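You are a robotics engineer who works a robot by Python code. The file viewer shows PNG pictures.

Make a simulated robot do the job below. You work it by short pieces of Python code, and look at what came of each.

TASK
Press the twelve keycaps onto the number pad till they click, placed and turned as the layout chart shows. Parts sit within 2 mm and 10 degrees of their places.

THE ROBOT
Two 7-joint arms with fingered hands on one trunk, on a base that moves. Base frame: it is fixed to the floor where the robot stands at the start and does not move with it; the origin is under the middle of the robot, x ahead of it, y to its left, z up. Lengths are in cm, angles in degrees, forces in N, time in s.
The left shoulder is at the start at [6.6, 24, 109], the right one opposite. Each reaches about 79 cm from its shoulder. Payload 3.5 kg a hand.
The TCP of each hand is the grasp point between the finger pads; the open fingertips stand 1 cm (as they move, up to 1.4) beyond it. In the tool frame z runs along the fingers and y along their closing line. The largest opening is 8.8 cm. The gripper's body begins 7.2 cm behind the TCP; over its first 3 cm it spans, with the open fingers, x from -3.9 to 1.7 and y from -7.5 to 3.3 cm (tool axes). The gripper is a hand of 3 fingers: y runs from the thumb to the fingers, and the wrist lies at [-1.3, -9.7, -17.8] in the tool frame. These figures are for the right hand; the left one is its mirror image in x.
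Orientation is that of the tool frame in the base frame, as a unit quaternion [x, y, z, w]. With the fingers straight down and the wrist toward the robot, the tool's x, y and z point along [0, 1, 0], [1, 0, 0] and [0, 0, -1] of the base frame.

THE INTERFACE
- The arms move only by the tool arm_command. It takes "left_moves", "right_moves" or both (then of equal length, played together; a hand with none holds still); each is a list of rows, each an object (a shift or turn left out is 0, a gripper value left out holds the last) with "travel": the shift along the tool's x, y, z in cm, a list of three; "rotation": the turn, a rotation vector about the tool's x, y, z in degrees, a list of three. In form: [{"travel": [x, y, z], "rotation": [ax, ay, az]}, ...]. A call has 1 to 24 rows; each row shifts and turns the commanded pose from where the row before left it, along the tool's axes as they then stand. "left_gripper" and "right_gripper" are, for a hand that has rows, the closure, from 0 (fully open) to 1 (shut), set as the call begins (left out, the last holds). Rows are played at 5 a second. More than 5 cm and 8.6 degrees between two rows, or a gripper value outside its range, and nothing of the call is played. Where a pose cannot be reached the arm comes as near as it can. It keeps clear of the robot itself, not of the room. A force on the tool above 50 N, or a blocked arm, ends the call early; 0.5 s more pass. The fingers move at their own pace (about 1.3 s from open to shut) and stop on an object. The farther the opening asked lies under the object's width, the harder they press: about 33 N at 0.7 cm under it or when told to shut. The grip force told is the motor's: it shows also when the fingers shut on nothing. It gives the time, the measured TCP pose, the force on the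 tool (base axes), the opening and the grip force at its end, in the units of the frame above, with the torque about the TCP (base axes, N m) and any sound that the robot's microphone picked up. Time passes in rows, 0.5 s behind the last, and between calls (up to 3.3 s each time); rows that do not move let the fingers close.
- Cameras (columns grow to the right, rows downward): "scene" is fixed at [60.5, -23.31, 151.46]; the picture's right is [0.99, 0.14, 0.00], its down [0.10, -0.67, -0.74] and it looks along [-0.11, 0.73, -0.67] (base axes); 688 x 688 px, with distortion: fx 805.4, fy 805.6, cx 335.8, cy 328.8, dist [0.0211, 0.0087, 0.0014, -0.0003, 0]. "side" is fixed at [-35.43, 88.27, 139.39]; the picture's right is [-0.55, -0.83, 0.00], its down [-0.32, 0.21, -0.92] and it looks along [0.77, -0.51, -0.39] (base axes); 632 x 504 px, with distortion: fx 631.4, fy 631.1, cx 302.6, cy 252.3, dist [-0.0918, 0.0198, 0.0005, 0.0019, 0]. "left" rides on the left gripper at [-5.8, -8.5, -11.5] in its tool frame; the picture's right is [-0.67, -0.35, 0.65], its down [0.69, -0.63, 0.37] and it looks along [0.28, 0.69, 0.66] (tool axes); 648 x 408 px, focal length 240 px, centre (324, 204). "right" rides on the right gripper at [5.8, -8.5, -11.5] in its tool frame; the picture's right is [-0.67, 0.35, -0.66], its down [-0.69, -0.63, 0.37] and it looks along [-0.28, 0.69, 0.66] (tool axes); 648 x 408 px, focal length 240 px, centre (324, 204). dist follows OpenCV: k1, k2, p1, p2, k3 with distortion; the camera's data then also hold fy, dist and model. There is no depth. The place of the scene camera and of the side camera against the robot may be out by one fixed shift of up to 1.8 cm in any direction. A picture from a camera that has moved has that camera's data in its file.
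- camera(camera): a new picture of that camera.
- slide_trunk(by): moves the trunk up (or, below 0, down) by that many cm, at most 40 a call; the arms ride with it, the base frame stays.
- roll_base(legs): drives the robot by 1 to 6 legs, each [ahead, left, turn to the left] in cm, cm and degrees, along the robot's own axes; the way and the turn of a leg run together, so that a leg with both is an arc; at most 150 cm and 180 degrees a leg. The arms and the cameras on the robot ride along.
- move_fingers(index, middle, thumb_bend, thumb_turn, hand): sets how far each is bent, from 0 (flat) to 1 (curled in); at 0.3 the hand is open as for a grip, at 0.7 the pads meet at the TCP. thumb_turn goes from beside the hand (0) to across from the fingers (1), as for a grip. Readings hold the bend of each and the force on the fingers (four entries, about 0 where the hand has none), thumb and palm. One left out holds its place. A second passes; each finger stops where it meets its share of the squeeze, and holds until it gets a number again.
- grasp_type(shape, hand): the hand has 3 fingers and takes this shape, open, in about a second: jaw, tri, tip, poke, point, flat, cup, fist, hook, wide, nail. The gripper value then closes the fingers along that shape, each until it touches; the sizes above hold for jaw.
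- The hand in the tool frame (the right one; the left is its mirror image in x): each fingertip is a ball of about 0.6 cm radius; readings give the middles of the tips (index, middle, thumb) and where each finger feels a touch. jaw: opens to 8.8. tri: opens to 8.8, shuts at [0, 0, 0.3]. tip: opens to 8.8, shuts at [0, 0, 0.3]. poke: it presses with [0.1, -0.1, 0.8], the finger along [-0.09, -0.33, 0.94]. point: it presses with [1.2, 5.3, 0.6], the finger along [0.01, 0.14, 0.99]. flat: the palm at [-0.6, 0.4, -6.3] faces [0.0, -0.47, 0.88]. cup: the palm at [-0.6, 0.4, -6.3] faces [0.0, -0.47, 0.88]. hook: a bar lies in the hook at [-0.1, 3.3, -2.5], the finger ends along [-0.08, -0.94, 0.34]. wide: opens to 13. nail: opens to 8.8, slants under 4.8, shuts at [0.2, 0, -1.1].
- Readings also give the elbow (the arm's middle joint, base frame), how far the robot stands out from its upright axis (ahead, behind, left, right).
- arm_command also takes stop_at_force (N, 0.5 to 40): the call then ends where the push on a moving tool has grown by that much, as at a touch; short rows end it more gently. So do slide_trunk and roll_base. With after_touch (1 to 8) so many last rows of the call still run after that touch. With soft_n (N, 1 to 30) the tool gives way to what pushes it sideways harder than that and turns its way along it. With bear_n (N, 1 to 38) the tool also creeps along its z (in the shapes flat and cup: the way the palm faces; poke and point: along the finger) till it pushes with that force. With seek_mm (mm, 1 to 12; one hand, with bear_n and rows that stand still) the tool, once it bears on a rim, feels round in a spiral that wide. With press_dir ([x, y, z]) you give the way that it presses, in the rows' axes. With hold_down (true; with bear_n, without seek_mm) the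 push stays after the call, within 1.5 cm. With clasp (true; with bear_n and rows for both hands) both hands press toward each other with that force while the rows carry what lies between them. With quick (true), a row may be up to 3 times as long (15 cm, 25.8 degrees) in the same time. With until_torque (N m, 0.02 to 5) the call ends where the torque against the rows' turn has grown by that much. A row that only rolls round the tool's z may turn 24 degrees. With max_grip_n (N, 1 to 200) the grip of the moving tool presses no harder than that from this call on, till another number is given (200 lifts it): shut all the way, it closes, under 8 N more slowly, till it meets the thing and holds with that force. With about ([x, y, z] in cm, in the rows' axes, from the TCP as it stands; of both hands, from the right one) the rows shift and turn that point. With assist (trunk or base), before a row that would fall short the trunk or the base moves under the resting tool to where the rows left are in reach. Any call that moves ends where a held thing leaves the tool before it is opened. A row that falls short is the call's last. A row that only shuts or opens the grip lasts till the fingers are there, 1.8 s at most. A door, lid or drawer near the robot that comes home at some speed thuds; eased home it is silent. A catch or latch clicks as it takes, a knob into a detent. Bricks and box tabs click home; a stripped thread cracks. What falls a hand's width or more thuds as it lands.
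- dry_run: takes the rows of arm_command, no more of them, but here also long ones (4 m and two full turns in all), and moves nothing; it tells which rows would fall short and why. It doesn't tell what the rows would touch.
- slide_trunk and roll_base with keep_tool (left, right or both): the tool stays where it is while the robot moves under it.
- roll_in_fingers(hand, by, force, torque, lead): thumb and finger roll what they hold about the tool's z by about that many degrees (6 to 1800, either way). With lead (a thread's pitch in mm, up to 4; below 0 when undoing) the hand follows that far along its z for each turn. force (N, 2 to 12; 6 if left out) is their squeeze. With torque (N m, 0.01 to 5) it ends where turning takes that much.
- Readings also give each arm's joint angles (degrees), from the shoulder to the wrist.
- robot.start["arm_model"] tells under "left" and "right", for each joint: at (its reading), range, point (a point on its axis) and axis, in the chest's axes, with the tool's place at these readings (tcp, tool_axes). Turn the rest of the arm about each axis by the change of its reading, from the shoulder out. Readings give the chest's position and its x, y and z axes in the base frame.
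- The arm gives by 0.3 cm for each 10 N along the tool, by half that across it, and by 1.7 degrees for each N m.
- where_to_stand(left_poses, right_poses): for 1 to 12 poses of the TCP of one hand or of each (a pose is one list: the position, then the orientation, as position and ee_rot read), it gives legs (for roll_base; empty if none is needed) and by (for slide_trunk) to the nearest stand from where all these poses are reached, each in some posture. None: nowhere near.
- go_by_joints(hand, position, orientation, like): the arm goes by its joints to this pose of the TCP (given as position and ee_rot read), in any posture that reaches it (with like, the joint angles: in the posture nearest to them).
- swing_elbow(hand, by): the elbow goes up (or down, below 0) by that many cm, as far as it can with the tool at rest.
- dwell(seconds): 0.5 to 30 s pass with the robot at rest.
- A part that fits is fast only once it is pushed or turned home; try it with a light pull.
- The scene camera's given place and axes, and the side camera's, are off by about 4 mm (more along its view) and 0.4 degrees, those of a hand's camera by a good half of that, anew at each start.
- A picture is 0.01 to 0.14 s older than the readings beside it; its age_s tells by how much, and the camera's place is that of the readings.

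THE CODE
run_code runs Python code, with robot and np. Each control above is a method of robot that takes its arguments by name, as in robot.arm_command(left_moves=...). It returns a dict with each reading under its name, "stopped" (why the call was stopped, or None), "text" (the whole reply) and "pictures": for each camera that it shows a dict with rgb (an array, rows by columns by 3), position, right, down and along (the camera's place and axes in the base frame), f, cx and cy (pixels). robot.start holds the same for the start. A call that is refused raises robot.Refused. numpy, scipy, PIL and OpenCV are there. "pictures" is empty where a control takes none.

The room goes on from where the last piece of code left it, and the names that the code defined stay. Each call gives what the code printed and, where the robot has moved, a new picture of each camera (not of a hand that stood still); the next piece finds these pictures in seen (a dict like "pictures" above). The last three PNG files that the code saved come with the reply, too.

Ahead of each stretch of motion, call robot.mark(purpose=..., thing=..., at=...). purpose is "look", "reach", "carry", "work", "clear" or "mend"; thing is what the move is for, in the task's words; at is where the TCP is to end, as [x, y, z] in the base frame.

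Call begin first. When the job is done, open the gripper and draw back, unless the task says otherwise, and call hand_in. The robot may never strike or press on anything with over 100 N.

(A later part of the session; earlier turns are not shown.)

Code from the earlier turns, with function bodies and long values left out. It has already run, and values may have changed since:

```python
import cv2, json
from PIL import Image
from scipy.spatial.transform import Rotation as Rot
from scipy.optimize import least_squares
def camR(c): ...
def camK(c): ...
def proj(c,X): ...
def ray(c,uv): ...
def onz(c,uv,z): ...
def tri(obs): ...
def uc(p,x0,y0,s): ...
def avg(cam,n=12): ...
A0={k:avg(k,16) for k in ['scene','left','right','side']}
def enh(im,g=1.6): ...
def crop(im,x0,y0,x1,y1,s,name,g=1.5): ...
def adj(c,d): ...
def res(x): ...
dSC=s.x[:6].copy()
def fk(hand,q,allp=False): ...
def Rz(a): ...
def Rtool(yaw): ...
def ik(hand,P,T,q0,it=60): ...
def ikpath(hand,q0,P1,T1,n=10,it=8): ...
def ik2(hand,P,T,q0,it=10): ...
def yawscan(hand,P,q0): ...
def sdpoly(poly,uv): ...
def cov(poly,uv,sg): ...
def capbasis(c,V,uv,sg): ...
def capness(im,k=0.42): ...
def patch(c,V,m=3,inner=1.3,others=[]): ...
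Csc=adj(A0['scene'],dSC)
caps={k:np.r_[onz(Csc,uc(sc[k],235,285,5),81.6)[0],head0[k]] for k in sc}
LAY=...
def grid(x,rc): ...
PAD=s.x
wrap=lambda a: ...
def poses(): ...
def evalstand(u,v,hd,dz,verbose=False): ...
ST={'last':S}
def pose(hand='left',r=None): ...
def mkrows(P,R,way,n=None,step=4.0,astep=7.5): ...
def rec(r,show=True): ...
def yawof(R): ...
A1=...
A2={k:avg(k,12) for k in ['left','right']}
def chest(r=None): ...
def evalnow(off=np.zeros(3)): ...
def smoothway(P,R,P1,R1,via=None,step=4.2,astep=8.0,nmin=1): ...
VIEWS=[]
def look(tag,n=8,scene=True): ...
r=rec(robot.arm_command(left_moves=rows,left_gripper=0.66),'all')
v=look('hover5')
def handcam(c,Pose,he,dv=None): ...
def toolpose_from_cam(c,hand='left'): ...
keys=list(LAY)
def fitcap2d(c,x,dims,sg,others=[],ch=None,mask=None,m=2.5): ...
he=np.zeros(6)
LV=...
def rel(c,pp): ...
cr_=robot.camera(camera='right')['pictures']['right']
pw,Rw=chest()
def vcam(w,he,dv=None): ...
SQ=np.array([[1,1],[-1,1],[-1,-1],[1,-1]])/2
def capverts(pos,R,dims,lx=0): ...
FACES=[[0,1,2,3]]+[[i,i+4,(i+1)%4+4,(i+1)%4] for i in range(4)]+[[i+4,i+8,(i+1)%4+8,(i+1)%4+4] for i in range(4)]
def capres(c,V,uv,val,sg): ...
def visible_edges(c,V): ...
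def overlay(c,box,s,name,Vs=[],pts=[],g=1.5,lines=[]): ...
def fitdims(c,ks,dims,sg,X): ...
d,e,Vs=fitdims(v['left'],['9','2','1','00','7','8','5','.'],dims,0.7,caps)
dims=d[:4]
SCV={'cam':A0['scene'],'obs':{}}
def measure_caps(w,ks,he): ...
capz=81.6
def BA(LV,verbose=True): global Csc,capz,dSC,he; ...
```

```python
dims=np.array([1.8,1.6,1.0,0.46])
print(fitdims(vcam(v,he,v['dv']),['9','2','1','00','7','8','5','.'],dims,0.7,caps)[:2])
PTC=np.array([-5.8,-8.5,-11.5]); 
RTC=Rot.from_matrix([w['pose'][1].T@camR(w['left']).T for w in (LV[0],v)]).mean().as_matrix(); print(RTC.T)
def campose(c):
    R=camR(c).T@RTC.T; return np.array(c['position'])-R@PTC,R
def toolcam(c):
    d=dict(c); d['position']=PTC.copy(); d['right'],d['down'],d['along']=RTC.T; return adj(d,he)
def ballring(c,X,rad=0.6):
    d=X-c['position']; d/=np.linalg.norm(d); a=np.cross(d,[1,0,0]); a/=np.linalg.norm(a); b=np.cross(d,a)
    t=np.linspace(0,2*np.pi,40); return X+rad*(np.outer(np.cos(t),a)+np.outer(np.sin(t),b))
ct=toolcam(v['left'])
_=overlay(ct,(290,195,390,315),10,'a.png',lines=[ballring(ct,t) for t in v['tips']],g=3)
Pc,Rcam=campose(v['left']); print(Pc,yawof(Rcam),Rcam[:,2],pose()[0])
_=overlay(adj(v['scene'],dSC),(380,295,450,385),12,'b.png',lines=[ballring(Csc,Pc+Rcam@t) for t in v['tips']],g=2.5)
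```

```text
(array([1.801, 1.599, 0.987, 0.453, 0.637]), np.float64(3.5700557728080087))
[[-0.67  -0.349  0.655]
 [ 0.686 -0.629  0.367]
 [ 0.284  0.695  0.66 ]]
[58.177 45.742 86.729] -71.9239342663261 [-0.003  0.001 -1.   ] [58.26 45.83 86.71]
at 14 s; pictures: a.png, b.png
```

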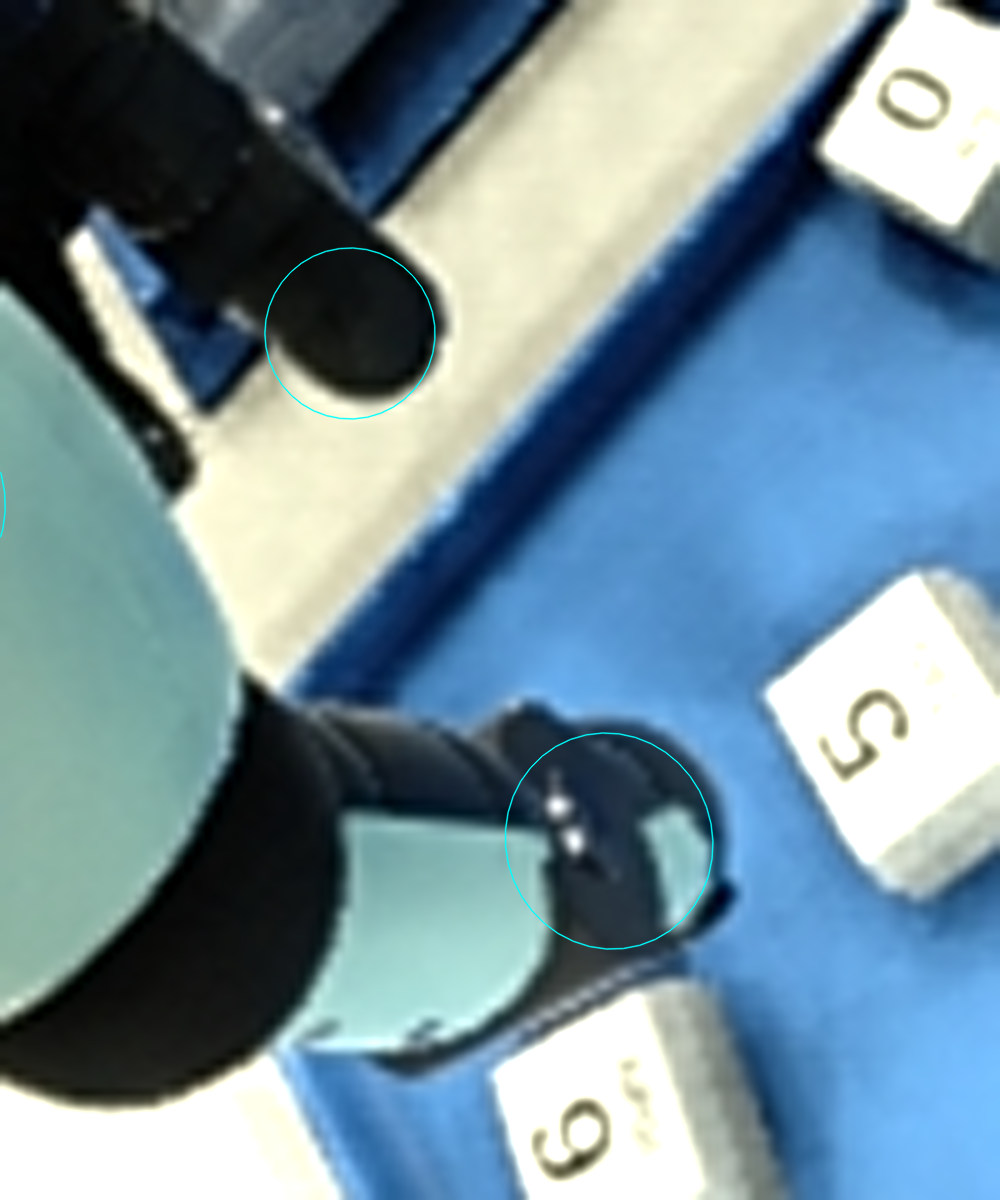

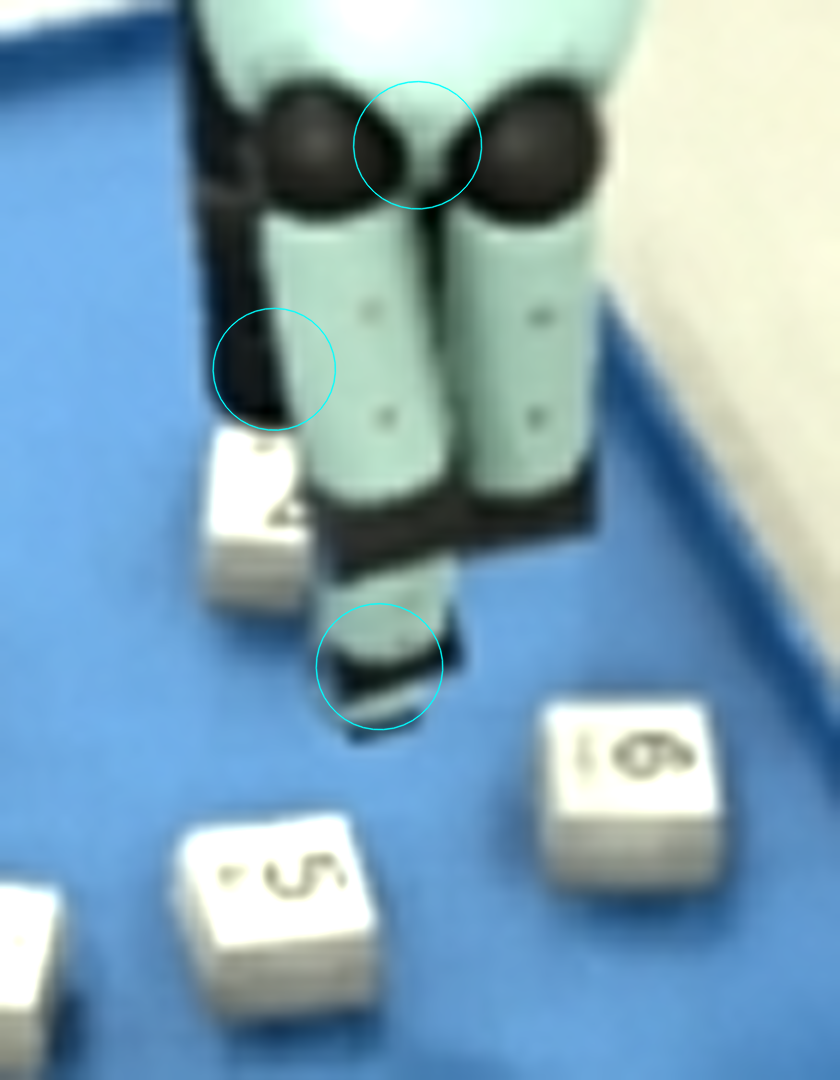

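```python
TIPOBS=[(v['tips'][0],uc((368,320),290,195,10),0.5),(v['tips'][2],uc((622,828),290,195,10),1.0)]
def toolcam(c,h=None):
    d=dict(c); d['position']=PTC.copy(); d['right'],d['down'],d['along']=RTC.T; return adj(d,he if h is None else h)
for w in LV: w['pose']=campose(w['left'])
def BA(LV,verbose=True):
    global he,dSC,capz,Csc
    ks=list(caps)
    x0=np.r_[he,dSC,capz,np.concatenate([caps[k][:2] for k in ks]),np.concatenate([w['dv'] for w in LV])]; o=13+2*len(ks)
    def f(x):
        X={k:np.r_[x[13+2*i:15+2*i],x[12]] for i,k in enumerate(ks)}; r=[]
        c=adj(SCV['cam'],x[6:12]); kk=list(SCV['obs'])
        r.append(((proj(c,[X[k] for k in kk])-[SCV['obs'][k][0] for k in kk])/0.15).ravel())
        for i,w in enumerate(LV):
            dv=x[o+6*i:o+6*i+6]; c=vcam(w,x[:6],dv); kk=list(w['obs'])
            if kk: r.append(((proj(c,[X[k] for k in kk])-[w['obs'][k][0] for k in kk])/0.2).ravel())
            r.append(dv/[.05,.05,.04,.1,.1,.1])
        ct=toolcam(LV[0]['left'],x[:6])
        for X_,p,s_ in TIPOBS: r.append((proj(ct,X_)[0]-p)/s_)
        r.append(x[:6]/[.15,.15,.15,.2,.2,.2]); r.append(x[6:12]/[1,1,1,.3,.3,.3])
        return np.concatenate(r)
    s=least_squares(f,x0,loss='soft_l1',f_scale=2); x=s.x
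    he=x[:6]; dSC=x[6:12]; capz=x[12]; Csc=adj(A0['scene'],dSC)
    for i,k in enumerate(ks):
        ys=[w['obs'][k][1] for w in LV if k in w['obs']]+[SCV['obs'][k][1]]; ws=[3 if w['pose'][0][2]<95 else 1 for w in LV if k in w['obs']]+[1]
        caps[k]=np.r_[x[13+2*i:15+2*i],capz,np.average(ys,weights=ws)]
    for i,w in enumerate(LV): w['dv']=x[o+6*i:o+6*i+6]
    sdv=np.sqrt(np.diag(np.linalg.inv(s.jac.T@s.jac)))
    if verbose:
        print('he',he,sdv[:6],'\nsc',dSC,'capz',capz,sdv[12],'rms',np.sqrt(np.mean(s.fun**2)))
        for w in LV: print(w['tag'],w['dv'])
def est(w):
    P,R=w['pose']; return P+w['dv'][:3],Rot.from_rotvec(np.radians(w['dv'][3:])).as_matrix()@R
def look(tag,n=8,scene=True):
    c=avg('left',n)
    w={'tag':tag,'left':c,'pose':campose(c),'read':pose(),'dv':np.zeros(6),'obs':{},'tips':np.array(ST['last']['left_fingertips']),'r':{k:b for k,b in ST['last'].items() if k!='pictures'}}
    if scene: w['scene']=avg('scene',n)
    VIEWS.append(w); return w
BA(LV); print(caps['5'])
P,R=est(v)
Rg=Rtool(caps['5'][3]-90); tg=caps['5'][:3]+[0,0,0.2]-Rg@[0.025,0.05,0]
rows=mkrows(P,R,[(tg+[0,0,2.5],Rg,1),(tg+[0,0,0.7],Rg,1),(tg,Rg,1)])
robot.mark(purpose='reach',thing='keycap 5',at=[float(a) for a in tg])
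r=rec(robot.arm_command(left_moves=rows,stop_at_force=4)); print(tg)
w=look('at5'); print(w['pose'][0],yawof(w['pose'][1]))
_=overlay(vcam(w,he),(280,190,400,320),9,'a.png',[capverts(caps['5'][:3],Rz(caps['5'][3]),dims)],lines=[ballring(vcam(w,he),w['pose'][0]+w['pose'][1]@t) for t in w['tips']],g=2)
```

```text
he [ 0.044 -0.053 -0.103 -0.043 -0.295 -0.065] [0.062 0.059 0.07  0.098 0.117 0.144] 
sc [-0.269  0.336 -0.69  -0.277  0.101  0.137] capz 81.41330100229509 0.09254019561311098 rms 0.6306360438135691
A0 [-0.023 -0.021 -0.018 -0.031  0.044  0.045]
A1 [ 0.053  0.008 -0.005  0.003 -0.094  0.044]
A2 [ 0.008  0.002  0.023 -0.027 -0.009 -0.006]
hover5 [-0.033  0.01   0.002  0.037  0.002 -0.089]
[58.092 45.811 81.413 17.359]
{'stopped': None, 't': 17.0, 'left_position': [58.09, 45.88, 81.69], 'left_ft_force': [0.2, 0.0, 0.2], 'left_grip_width': 2.85, 'left_grip_force': 0.1} yaw -72.39
[58.054 45.851 81.613]
[58.046 45.882 81.577] -72.34668529587918
at 17 s; pictures: scene, left, side, a.png
```

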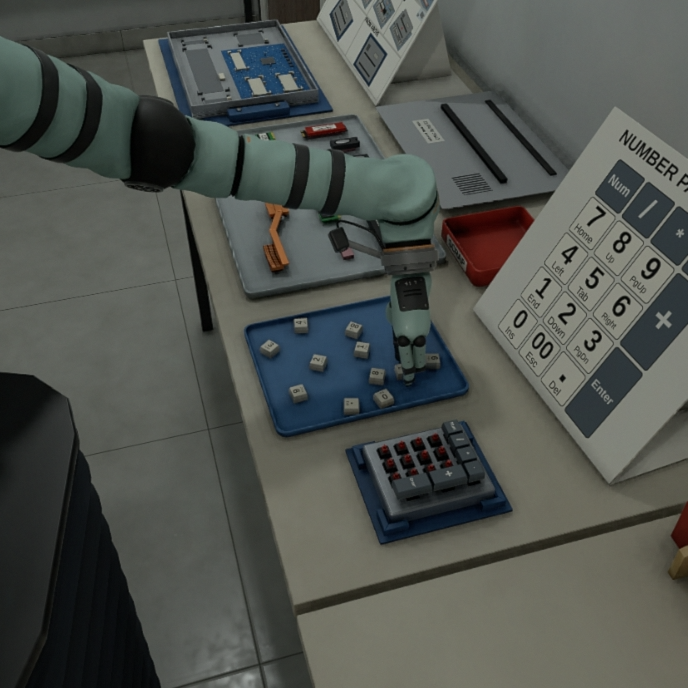

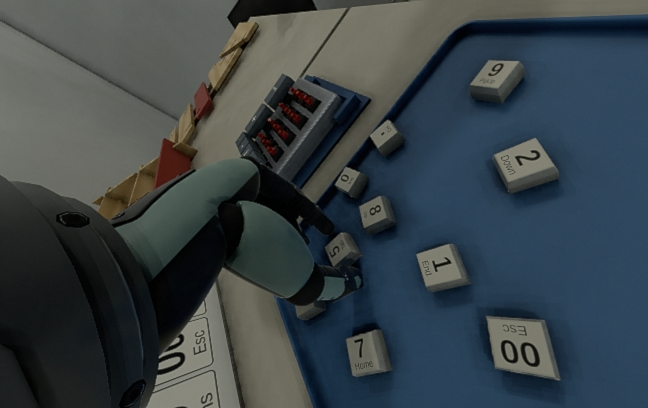

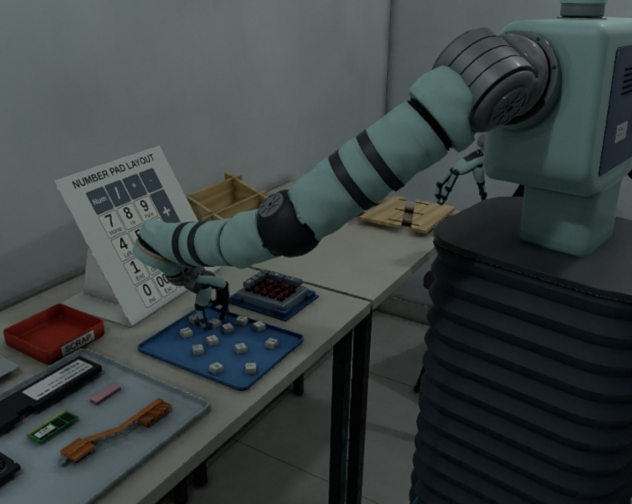

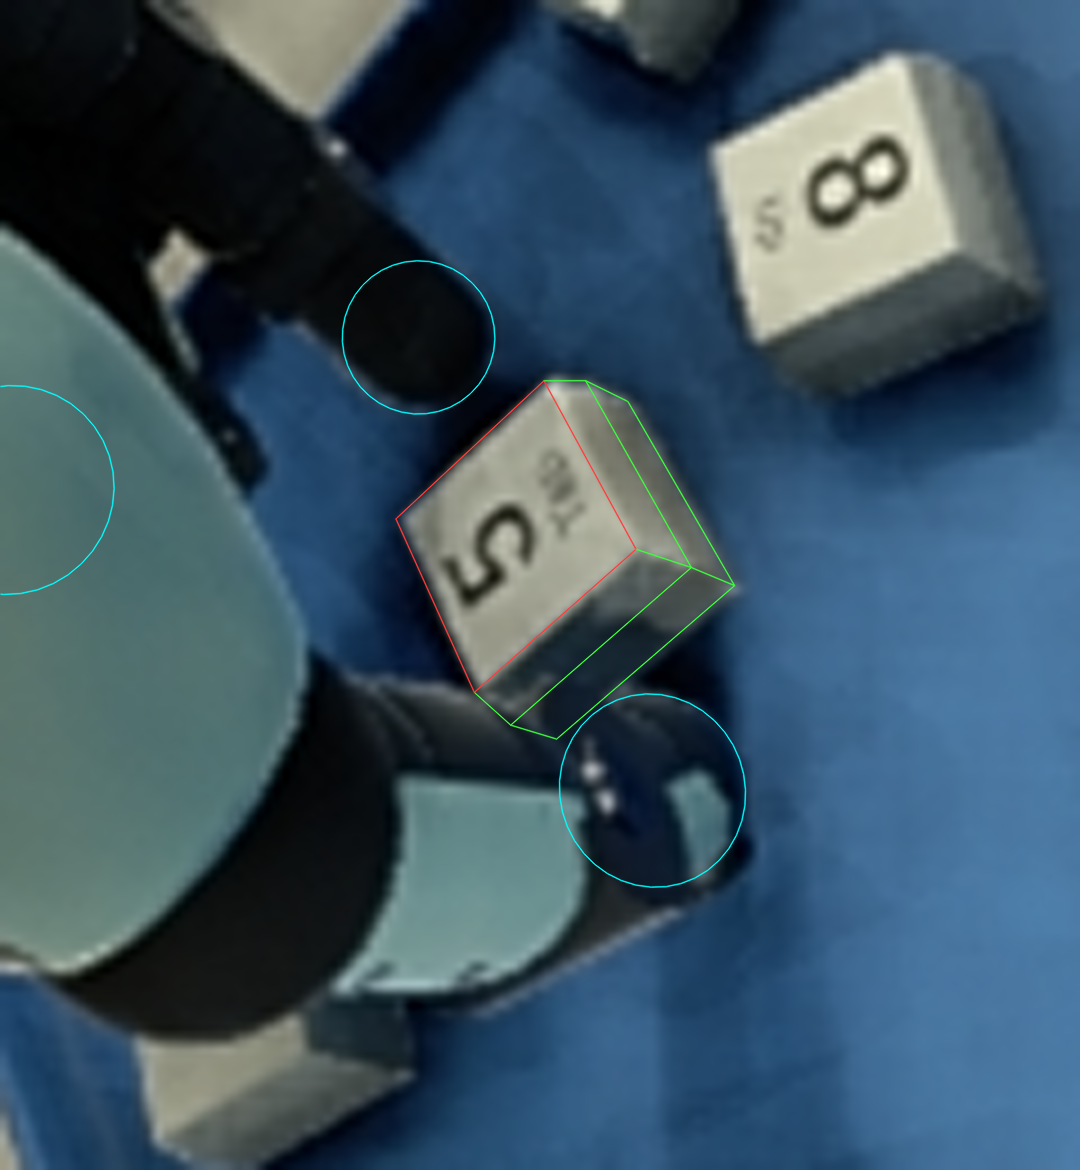

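```python
measure_caps(w,['7','8','9','1','2','0','00','.'],he); LV.append(w); BA(LV)
P,R=est(w); print('cap in tool before',R.T@(caps['5'][:3]-P))
Z={'travel':[0,0,0],'rotation':[0,0,0]}
r=rec(robot.arm_command(left_moves=[Z],left_gripper=1.0,max_grip_n=10),'all')
w=look('grip5'); print(w['pose'][0],yawof(w['pose'][1]))
_=overlay(vcam(w,he),(290,205,390,305),11,'a.png',[capverts(caps['5'][:3],Rz(caps['5'][3]),dims)],lines=[ballring(vcam(w,he),w['pose'][0]+w['pose'][1]@t) for t in w['tips']],g=2)
```

```text
he [ 0.027 -0.058 -0.116 -0.016 -0.248 -0.062] [0.057 0.052 0.067 0.085 0.1   0.143] 
sc [-0.321  0.304 -0.714 -0.252  0.086  0.122] capz 81.40543903423735 0.07723539894910363 rms 0.6040137356982132
A0 [-0.025 -0.025 -0.019 -0.041  0.047  0.052]
A1 [ 0.056  0.008 -0.004  0.005 -0.098  0.046]
A2 [ 0.01   0.003  0.024 -0.025 -0.014 -0.005]
hover5 [-0.042  0.014 -0.01   0.024  0.02  -0.079]
at5 [ 0.005 -0.001  0.011  0.029 -0.029 -0.017]
cap in tool before [0.006 0.064 0.182]
t: 18.5
left_position: [58.1, 45.87, 81.73]
left_ee_rot: [0.988, 0.153, 0.001, 0.001]
left_ft_force: [0.0, -0.4, 1.3]
left_mean force: [0.01, -0.05, 0.37]
left_torque: [0.01, 0.02, -0.02]
left_grip_width: 1.14
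left_grip_force: 9.2
left_shape: tip
left_bend: [0.64, 0.96, 0.65, 1.0]
left_finger forces: [9.7, 0.1, 0.0, 0.0, 9.6, 0.1]
left_fingertips: [[0.0, 1.07, 0.31], [0.7, -0.26, -4.32], [0.01, -1.24, 0.16]]
left_touch: [[-0.01, 0.81, 0.37], -, [-0.03, -0.79, 0.32]]
left_joint angles: [34.3, 37.3, -25.1, 47.0, 113.9, -90.8, -71.7]
left_elbow: [30.99, 46.0, 109.64]
right_position: [55.08, -14.15, 95.09]
right_ee_rot: [0.259, 0.966, 0.001, 0.001]
right_ft_force: [1.2, 0.2, -0.7]
right_mean force: [-0.13, 0.11, -0.23]
right_torque: [0.0, -0.04, 0.02]
right_grip_width: 8.75
right_grip_force: 0.1
right_shape: jaw
right_bend: [0.3, 0.3, 0.3, 0.97]
right_finger forces: [0.0, 0.0, 0.1, 0.1, 0.0, 0.0]
right_fingertips: [[0.52, 4.87, 0.2], [-0.87, 5.04, 0.28], [-0.01, -4.97, 0.16]]
right_joint angles: [-13.5, 43.5, -3.1, 135.6, -151.0, 84.8, 139.4]
right_elbow: [29.77, -40.98, 106.19]
left joints allow a turn about the tool's z of: [20.0, -230.0]
trunk travel left (down, up): [-35.5, 10.0]
robot x, y, heading: [21.11, 2.99, 14.6]
stands out: [52.7, 25.4, 47.8, 52.2]
chest position: [18.97, 2.17, 128.11]
chest axes: [[0.966, 0.2568, -0.0287], [-0.2569, 0.9664, 0.0], [0.0277, 0.0074, 0.9996]] yaw -72.39
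[58.06  45.874 81.603] -72.37823029081163
at 18 s; pictures: scene, left, side, a.png
```

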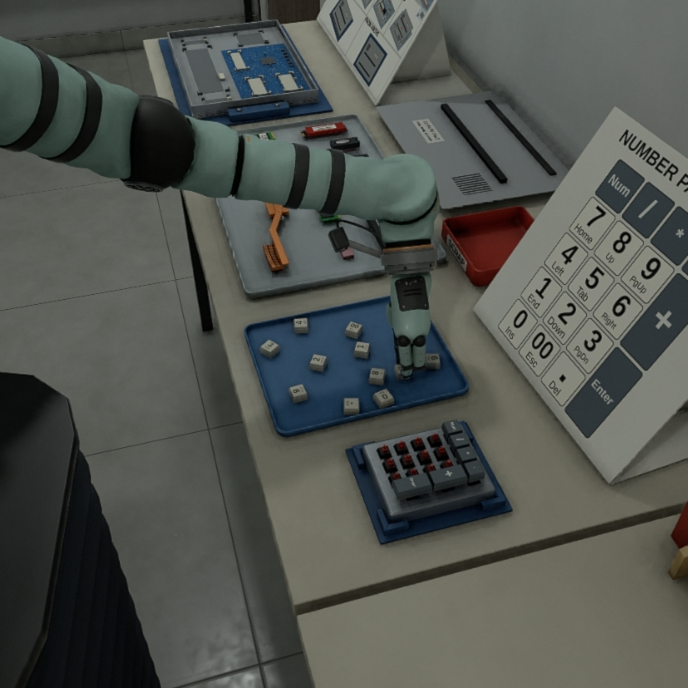

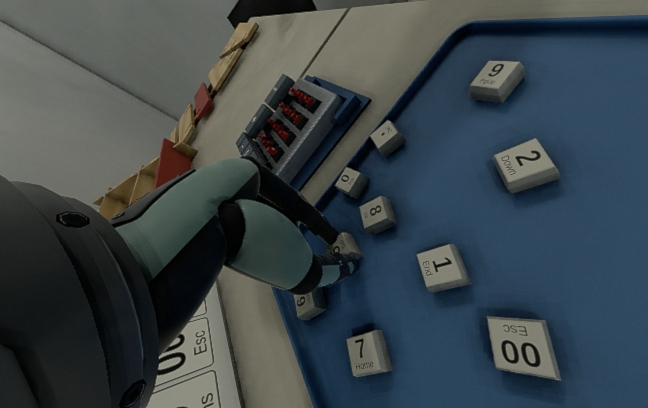

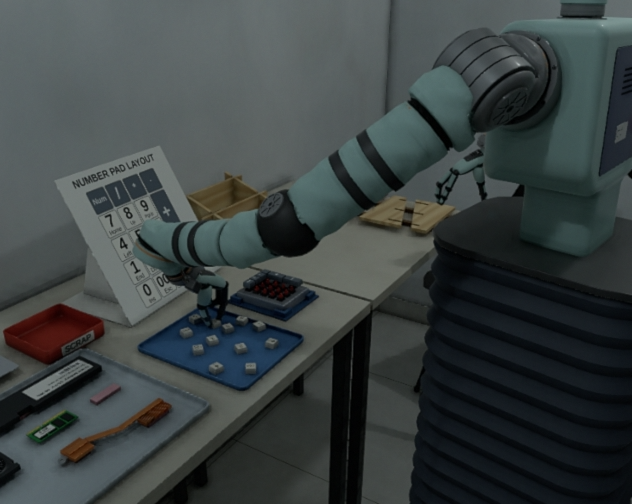

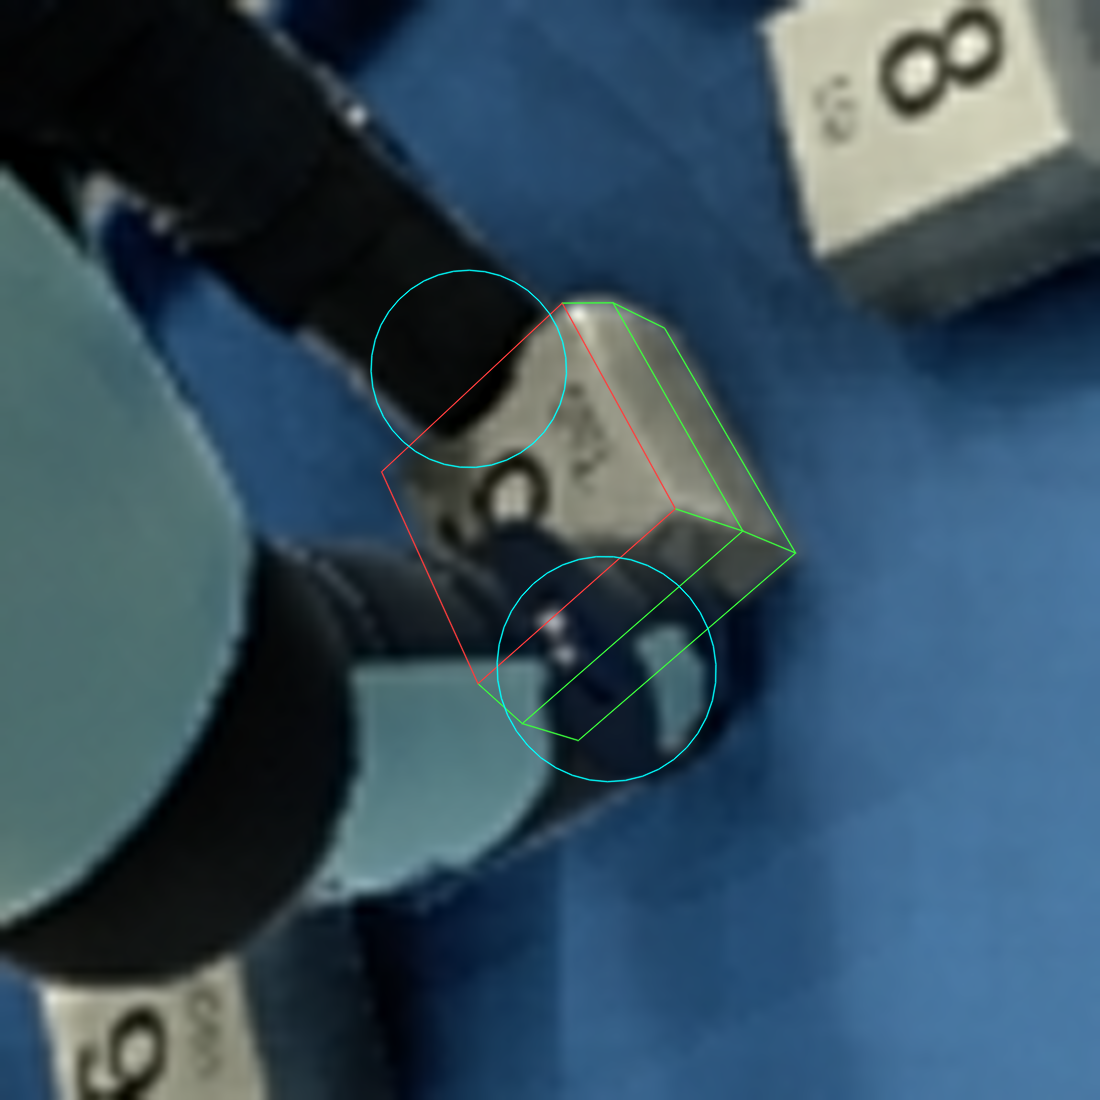

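```python
PAD[:3]+=[-0.1,0,-0.18]
def carry_rows(P,R,tg,Rg,up=5.0,down=2.0):
    return mkrows(P,R,[(P+[0,0,0.8],R,1)]+smoothway(P+[0,0,0.8],R,tg,Rg,via=[P+[0,0,up+2],tg+[0,0,down]],step=3.5))
P,R=est(w)
Rg=Rtool(PAD[3]-90); tg=grid(PAD,LAY['5']); tg[2]=86.3
rows=carry_rows(P,R,tg,Rg); print(len(rows),tg)
robot.mark(purpose='carry',thing='keycap 5',at=[float(tg[0]),float(tg[1]),84.5])
r=rec(robot.arm_command(left_moves=rows)); print(r['left_fingertips'],r.get('left_touch'))
w=look('over5',12); print(w['pose'][0],yawof(w['pose'][1]))
crop(w['left']['rgb'],290,165,460,345,7,'a.png',2.2)
crop(w['scene']['rgb'],350,390,500,530,8,'b.png',2)
```

```text
9 [61.418 31.709 86.3  ]
{'stopped': None, 't': 20.7, 'left_position': [61.24, 31.77, 86.35], 'left_ft_force': [-0.1, -0.3, 0.4], 'left_grip_width': 1.15, 'left_grip_force': 10.1} yaw -65.63
[[0.0, 1.07, 0.31], [0.69, -0.34, -4.96], [0.01, -1.24, 0.16]] [[0.01, 0.78, 0.38], None, [0.05, -0.71, 0.27]]
[61.304 31.794 86.348] -65.53605472224203
at 21 s; pictures: scene, left, side, a.png, b.png
```

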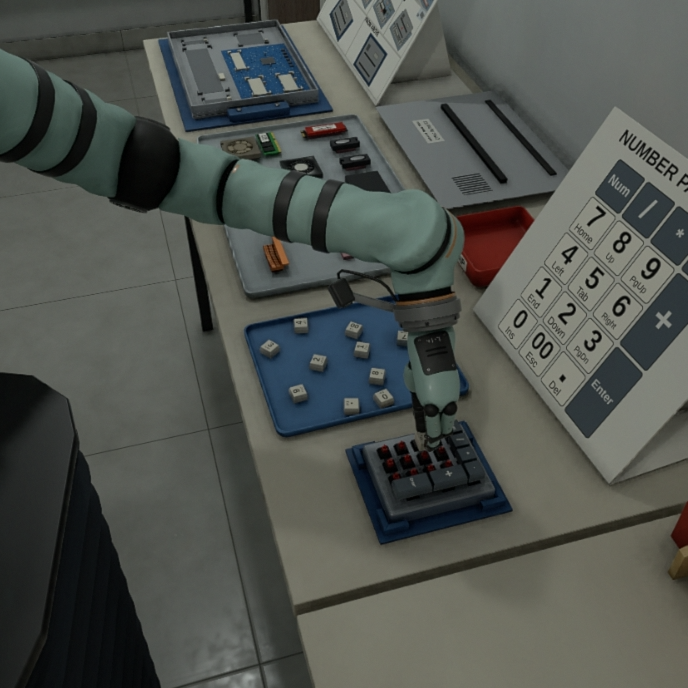

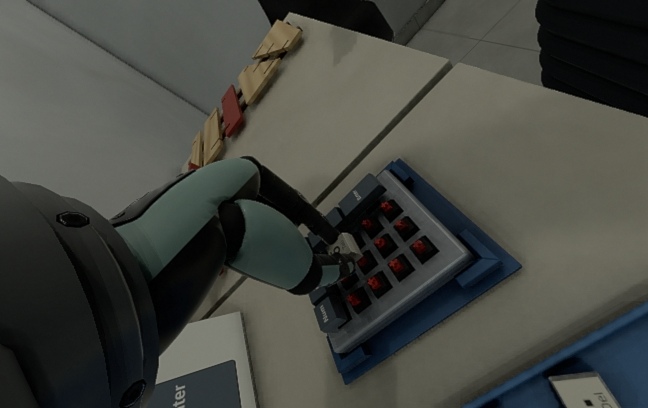

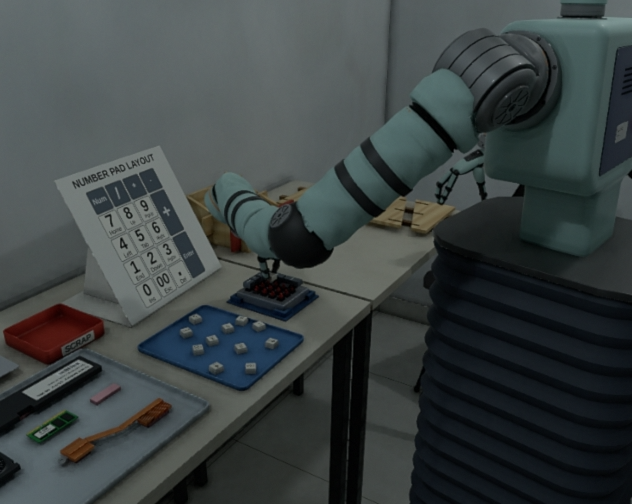

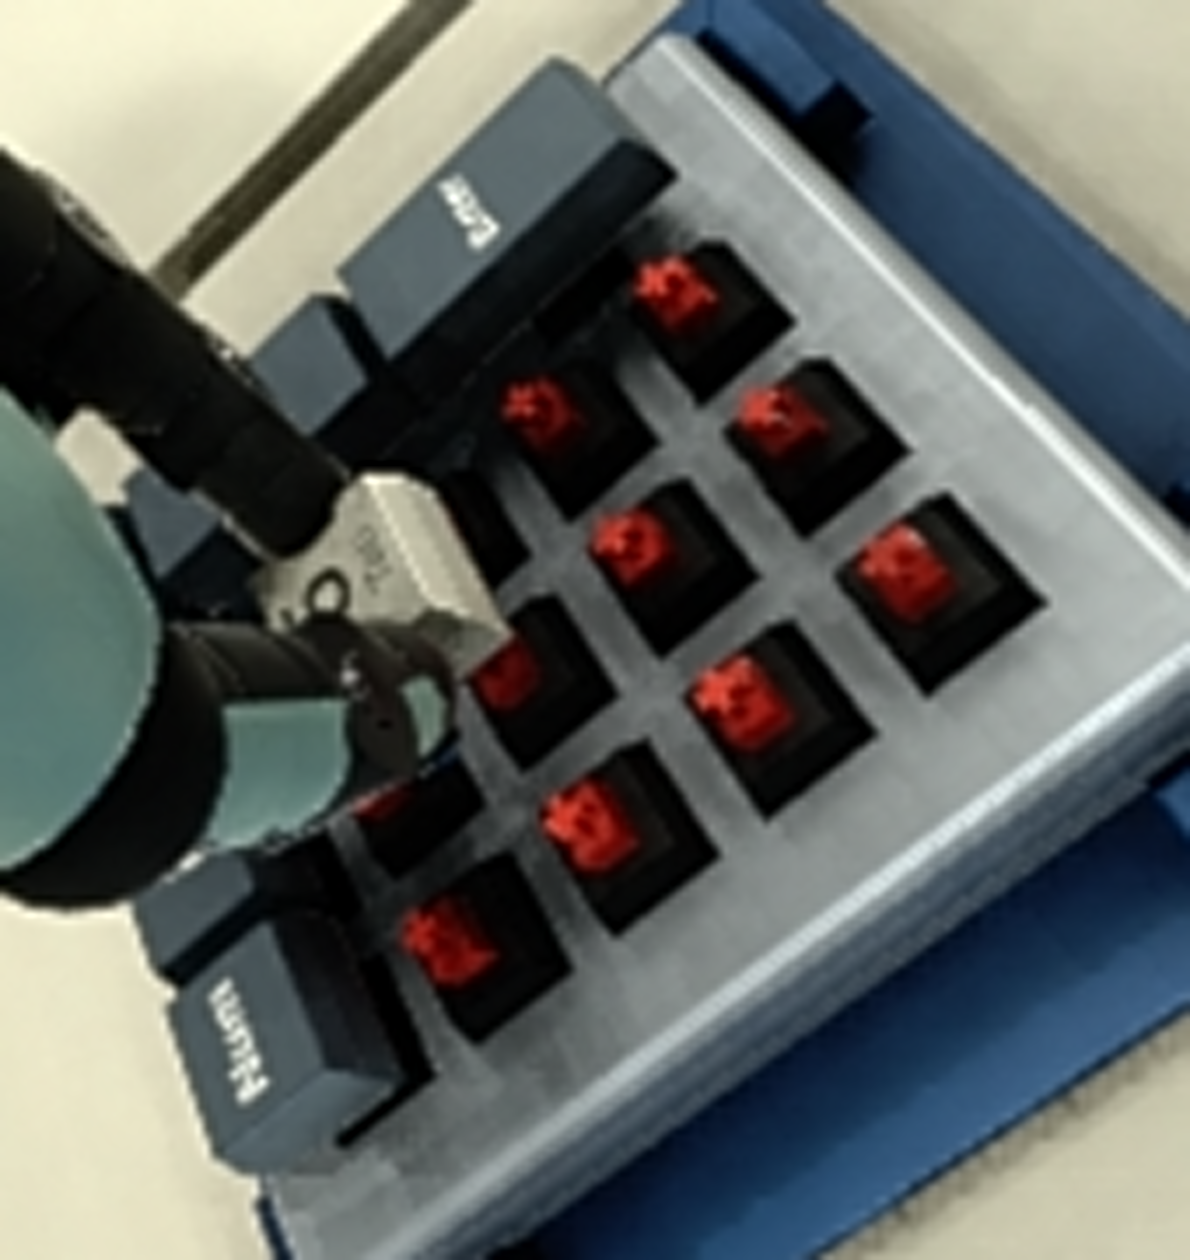

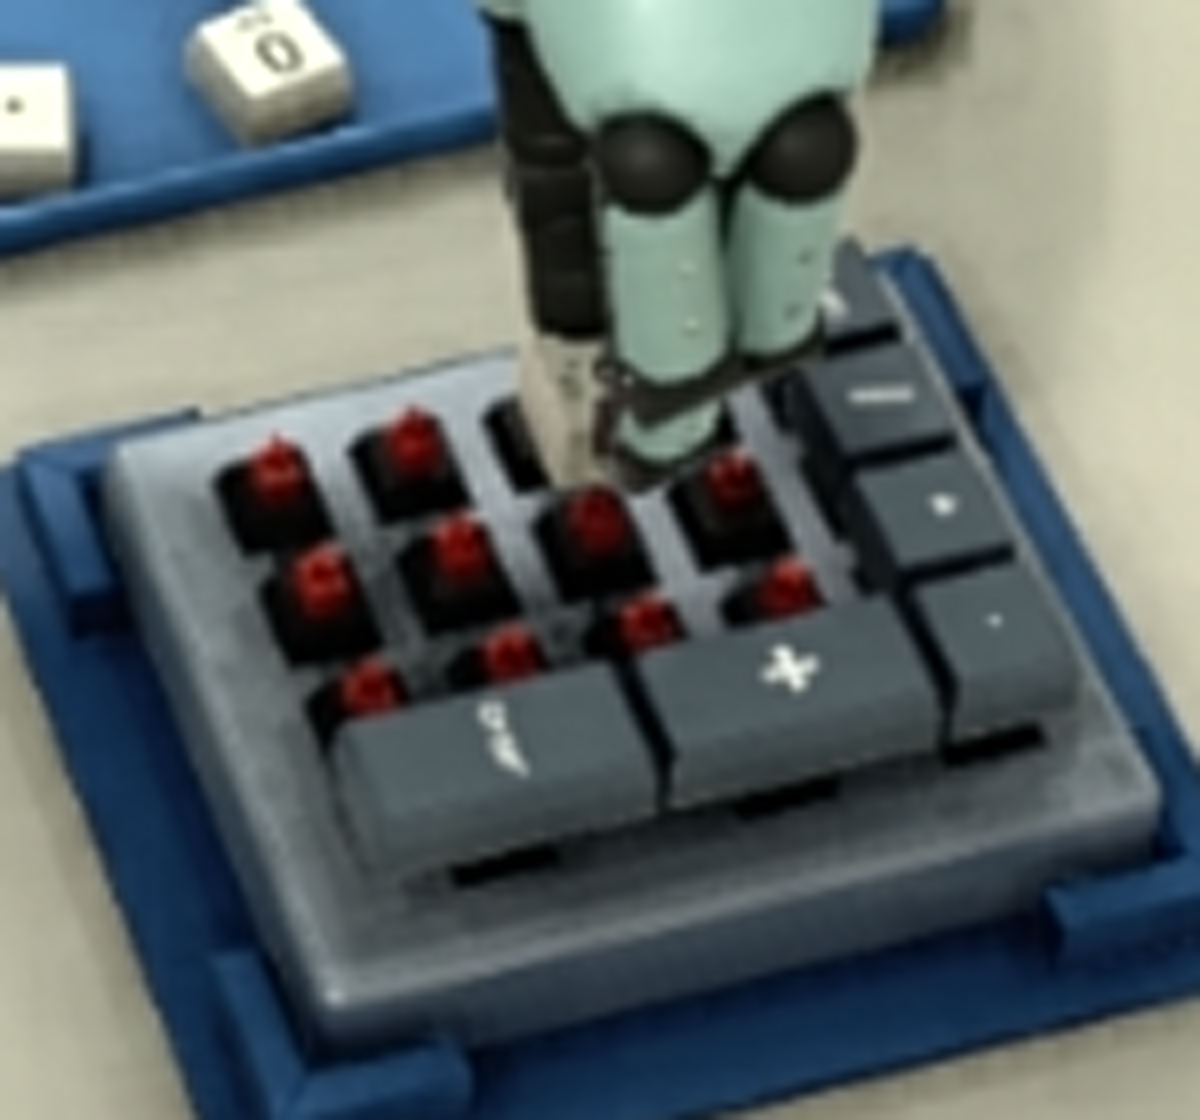

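```python
def frustum(cx,cy,z0,z1,b,t):
    return np.r_[np.c_[SQ*t+[cx,cy],z1*np.ones(4)],np.c_[SQ*b+[cx,cy],z0*np.ones(4)]]
F8=FACES[:5]
PITCH=1.905
def cell(r_,c_): return np.array([(1.5-r_)*PITCH,(1-c_)*PITCH])
FIXED=[((-1,0),0),((-1,1),0),((-1,2),0),((-1,3),0),((0.5,3),PITCH),((2.5,3),PITCH)]
# shape: housing base, top, height, slider x, y, top z, cross width, cross top z, key top z
SH=np.array([1.25,1.1,0.55,0.55,0.65,0.85,0.42,1.25,2.1])
placed={}
def padsolids(sh,placed):
    L=[]
    for rc,lx in FIXED+[(LAY[k],0) for k in LAY]:
        x,y=cell(*rc); k=[k for k in LAY if LAY[k]==rc]; k=k[0] if k else None
        g=[('h',frustum(x,y,0,sh[2],[sh[0]]*2,[sh[1]]*2),F8)]
        if k is None: g.append(('f',capverts(np.array([x,y,sh[8]]),np.eye(3),dims,lx),FACES))
        elif k in placed: g.append(('w',capverts(np.array([x,y,sh[8]+placed[k]]),np.eye(3),dims),FACES))
        else:
            g.append(('r',frustum(x,y,sh[2],sh[5],sh[3:5],sh[3:5]),F8))
            g.append(('r',frustum(x,y,sh[5],sh[7],[sh[6],.13],[sh[6],.13]),F8)); g.append(('r',frustum(x,y,sh[5],sh[7],[.13,sh[6]],[.13,sh[6]]),F8))
        L.append(g)
    return L
MAT={'h':1,'f':6,'w':15,'r':24}; NID=29
def padpolys(c,pad,sh,placed):
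    Rp=Rz(pad[3]); cp=Rp.T@(c['position']-pad[:3]); items=[]
    for g in padsolids(sh,placed):
        for lvl,(m,V,F) in enumerate(g):
            lo=V.min(0)[:2];hi=V.max(0)[:2]; dist=np.linalg.norm(cp[:2]-np.clip(cp[:2],lo,hi)) if m in 'fw' else np.linalg.norm(cp[:2]-V.mean(0)[:2])
            items.append((0 if m=='h' else 1 if m=='r' else 1,-dist,lvl,m,V,F))
    items.sort(key=lambda a:a[:3]); out=[]
    allp=proj(c,np.concatenate([it[4] for it in items])@Rp.T+pad[:3]); o=0
    for it in items:
        m,V,F=it[3:]; p=allp[o:o+len(V)]; o+=len(V); Fa=np.array(F); q=p[Fa]
        ar=np.sum(q[:,:,0]*np.roll(q[:,:,1],-1,1)-q[:,:,1]*np.roll(q[:,:,0],-1,1),1)
        for j in np.nonzero(ar*ar[0]>0)[0]: out.append((MAT[m]+j,q[j]))
    return out
SS=4
def rast(polys,box,cols=None):
    x0,y0,x1,y1=box
    im=np.zeros(((y1-y0)*SS,(x1-x0)*SS),np.uint8)
    for i,q in polys: cv2.fillConvexPoly(im,np.round((((q-[x0,y0])+.5)*SS-.5)*16).astype(np.int32),int(i),cv2.LINE_8,4)
    return im
def down(im,sg):
    return cv2.GaussianBlur(cv2.resize(im,None,fx=1/SS,fy=1/SS,interpolation=cv2.INTER_AREA),(0,0),sg)
def padprep(c,pad,sh,placed,block=None,sg=0.6):
    pl=padpolys(c,pad,sh,placed); allp=np.concatenate([q for i,q in pl]); H,W=c['rgb'].shape[:2]
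    x0,y0=np.maximum(np.floor(allp.min(0)-5),0).astype(int); x1,y1=np.minimum(np.ceil(allp.max(0)+5),[W,H]).astype(int); box=(x0,y0,x1,y1)
    ids=rast(pl,box); B=np.stack([down((ids==i).astype(np.float32),sg) for i in range(NID)],-1)
    # only where the background is the plate, or inside the solids; no legends
    pc_=proj(c,np.array([[-4.6,3.6,0],[6.4,3.6,0],[6.4,-5.5,0],[-4.6,-5.5,0]])@Rz(pad[3]).T+pad[:3])
    m=np.zeros(B.shape[:2],np.uint8); cv2.fillConvexPoly(m,np.round(pc_-[x0,y0]).astype(np.int32),1)
    near=cv2.dilate((B[...,0]<0.5).astype(np.uint8),np.ones((5,5)))>0
    mask=((m>0)&near)|(B[...,0]<0.01)
    for t in (6,15): mask&=~(cv2.erode((B[...,t]>0.9).astype(np.uint8),np.ones((3,3)))>0)
    if block is not None: mask&=~block[y0:y1,x0:x1]
    img=c['rgb'][y0:y1,x0:x1]; A=B[mask]; cols=np.linalg.solve(A.T@A+1e-2*np.eye(NID),A.T@img[mask]+1e-2*30).astype(np.float32)
    # slow shading: a smooth gain field
    mod=B@cols; wgt=mask.astype(np.float32); sc_=np.linalg.norm(np.diff(proj(c,[pad[:3],pad[:3]+[0,0,1]]),axis=0))*0.6+2
    gain=cv2.GaussianBlur(img.sum(2)*mod.sum(2)*wgt,(0,0),sc_)/(cv2.GaussianBlur(mod.sum(2)**2*wgt,(0,0),sc_)+1e-3)
    return dict(box=box,mask=mask,cols=cols,img=img,sg=sg,gain=gain[...,None])
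def padimg(c,pad,sh,placed,pp): return down(pp['cols'][rast(padpolys(c,pad,sh,placed),pp['box'])],pp['sg'])*pp['gain']
def padres(c,pad,sh,placed,pp): return (padimg(c,pad,sh,placed,pp)-pp['img'])[pp['mask']].ravel()
def gn(f,x,steps,prior=None,its=3,fs=6,wt=1.0):
    x=np.array(x,float)
    for it in range(its):
        r0=f(x); J=np.stack([(f(x+s_*e)-f(x-s_*e))/(2*s_) for s_,e in zip(steps,np.eye(len(x)))],1)
        w_=wt/np.sqrt(1+(r0/fs)**2)/fs**2; H=J.T@(J*w_[:,None]); g=J.T@(r0*w_)
        if prior is not None: H=H+np.diag(1/prior[1]**2); g=g+(x-prior[0])/prior[1]**2
        x=x-np.linalg.solve(H,g)
    return x,np.sqrt(np.mean(r0**2)),H
def handblock(w,held=True):
    m=np.zeros((408,648),np.uint8)
    cv2.fillPoly(m,[np.array([(0,170),(190,165),(255,150),(300,185),(347,226),(358,232),(368,256),(362,275),(338,290),(300,300),(200,300),(160,408),(0,408)])],1)
    return m>0
Ppl=np.r_[PAD[:2],82.15,PAD[3]]
views=[(vcam(w,he),handblock(w)),(Csc,None)]
for rep in range(5):
    pps=[padprep(c,Ppl,SH,placed,b,sg=1.2 if rep<1 else 0.6) for c,b in views]
    f=lambda x:np.concatenate([padres(c,x[:4],x[4:] if len(x)>4 else SH,placed,pp) for (c,b),pp in zip(views,pps)])
    if rep<2: Ppl,e,H=gn(f,Ppl,[.03,.03,.03,.4],its=2)
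    else:
        x,e,H=gn(f,np.r_[Ppl,SH],[.03,.03,.03,.4]+[.04]*9,its=2,prior=(np.r_[Ppl,SH],np.r_[1,1,1,5,[.1]*9])); Ppl=x[:4]; SH=x[4:]
    print(Ppl,SH,e)
def showfit(c,pp,pad,name,s=4):
    mod=padimg(c,pad,SH,placed,pp); im=np.hstack([pp['img'],mod*pp['mask'][...,None],np.clip(50+(pp['img']-mod)*pp['mask'][...,None],0,255)])
    Image.fromarray(enh(cv2.resize(im,None,fx=s,fy=s,interpolation=cv2.INTER_CUBIC),2.2)).save(name)
showfit(views[0][0],pps[0],Ppl,'a.png');showfit(views[1][0],pps[1],Ppl,'b.png')
```

```text
[60.584 31.301 82.143 24.418] [1.25 1.1  0.55 0.55 0.65 0.85 0.42 1.25 2.1 ] 10.362366
[60.592 31.299 82.154 24.378] [1.25 1.1  0.55 0.55 0.65 0.85 0.42 1.25 2.1 ] 9.956152
[60.607 31.3   82.21  24.348] [1.322 1.092 0.527 0.525 0.613 0.904 0.465 1.177 2.001] 9.431942
[60.608 31.301 82.217 24.389] [1.342 1.067 0.552 0.519 0.591 0.942 0.47  1.19  1.973] 9.0056505
[60.608 31.302 82.225 24.405] [1.355 1.05  0.57  0.506 0.584 0.955 0.45  1.214 1.959] 8.903607
at 21 s; pictures: a.png, b.png
```

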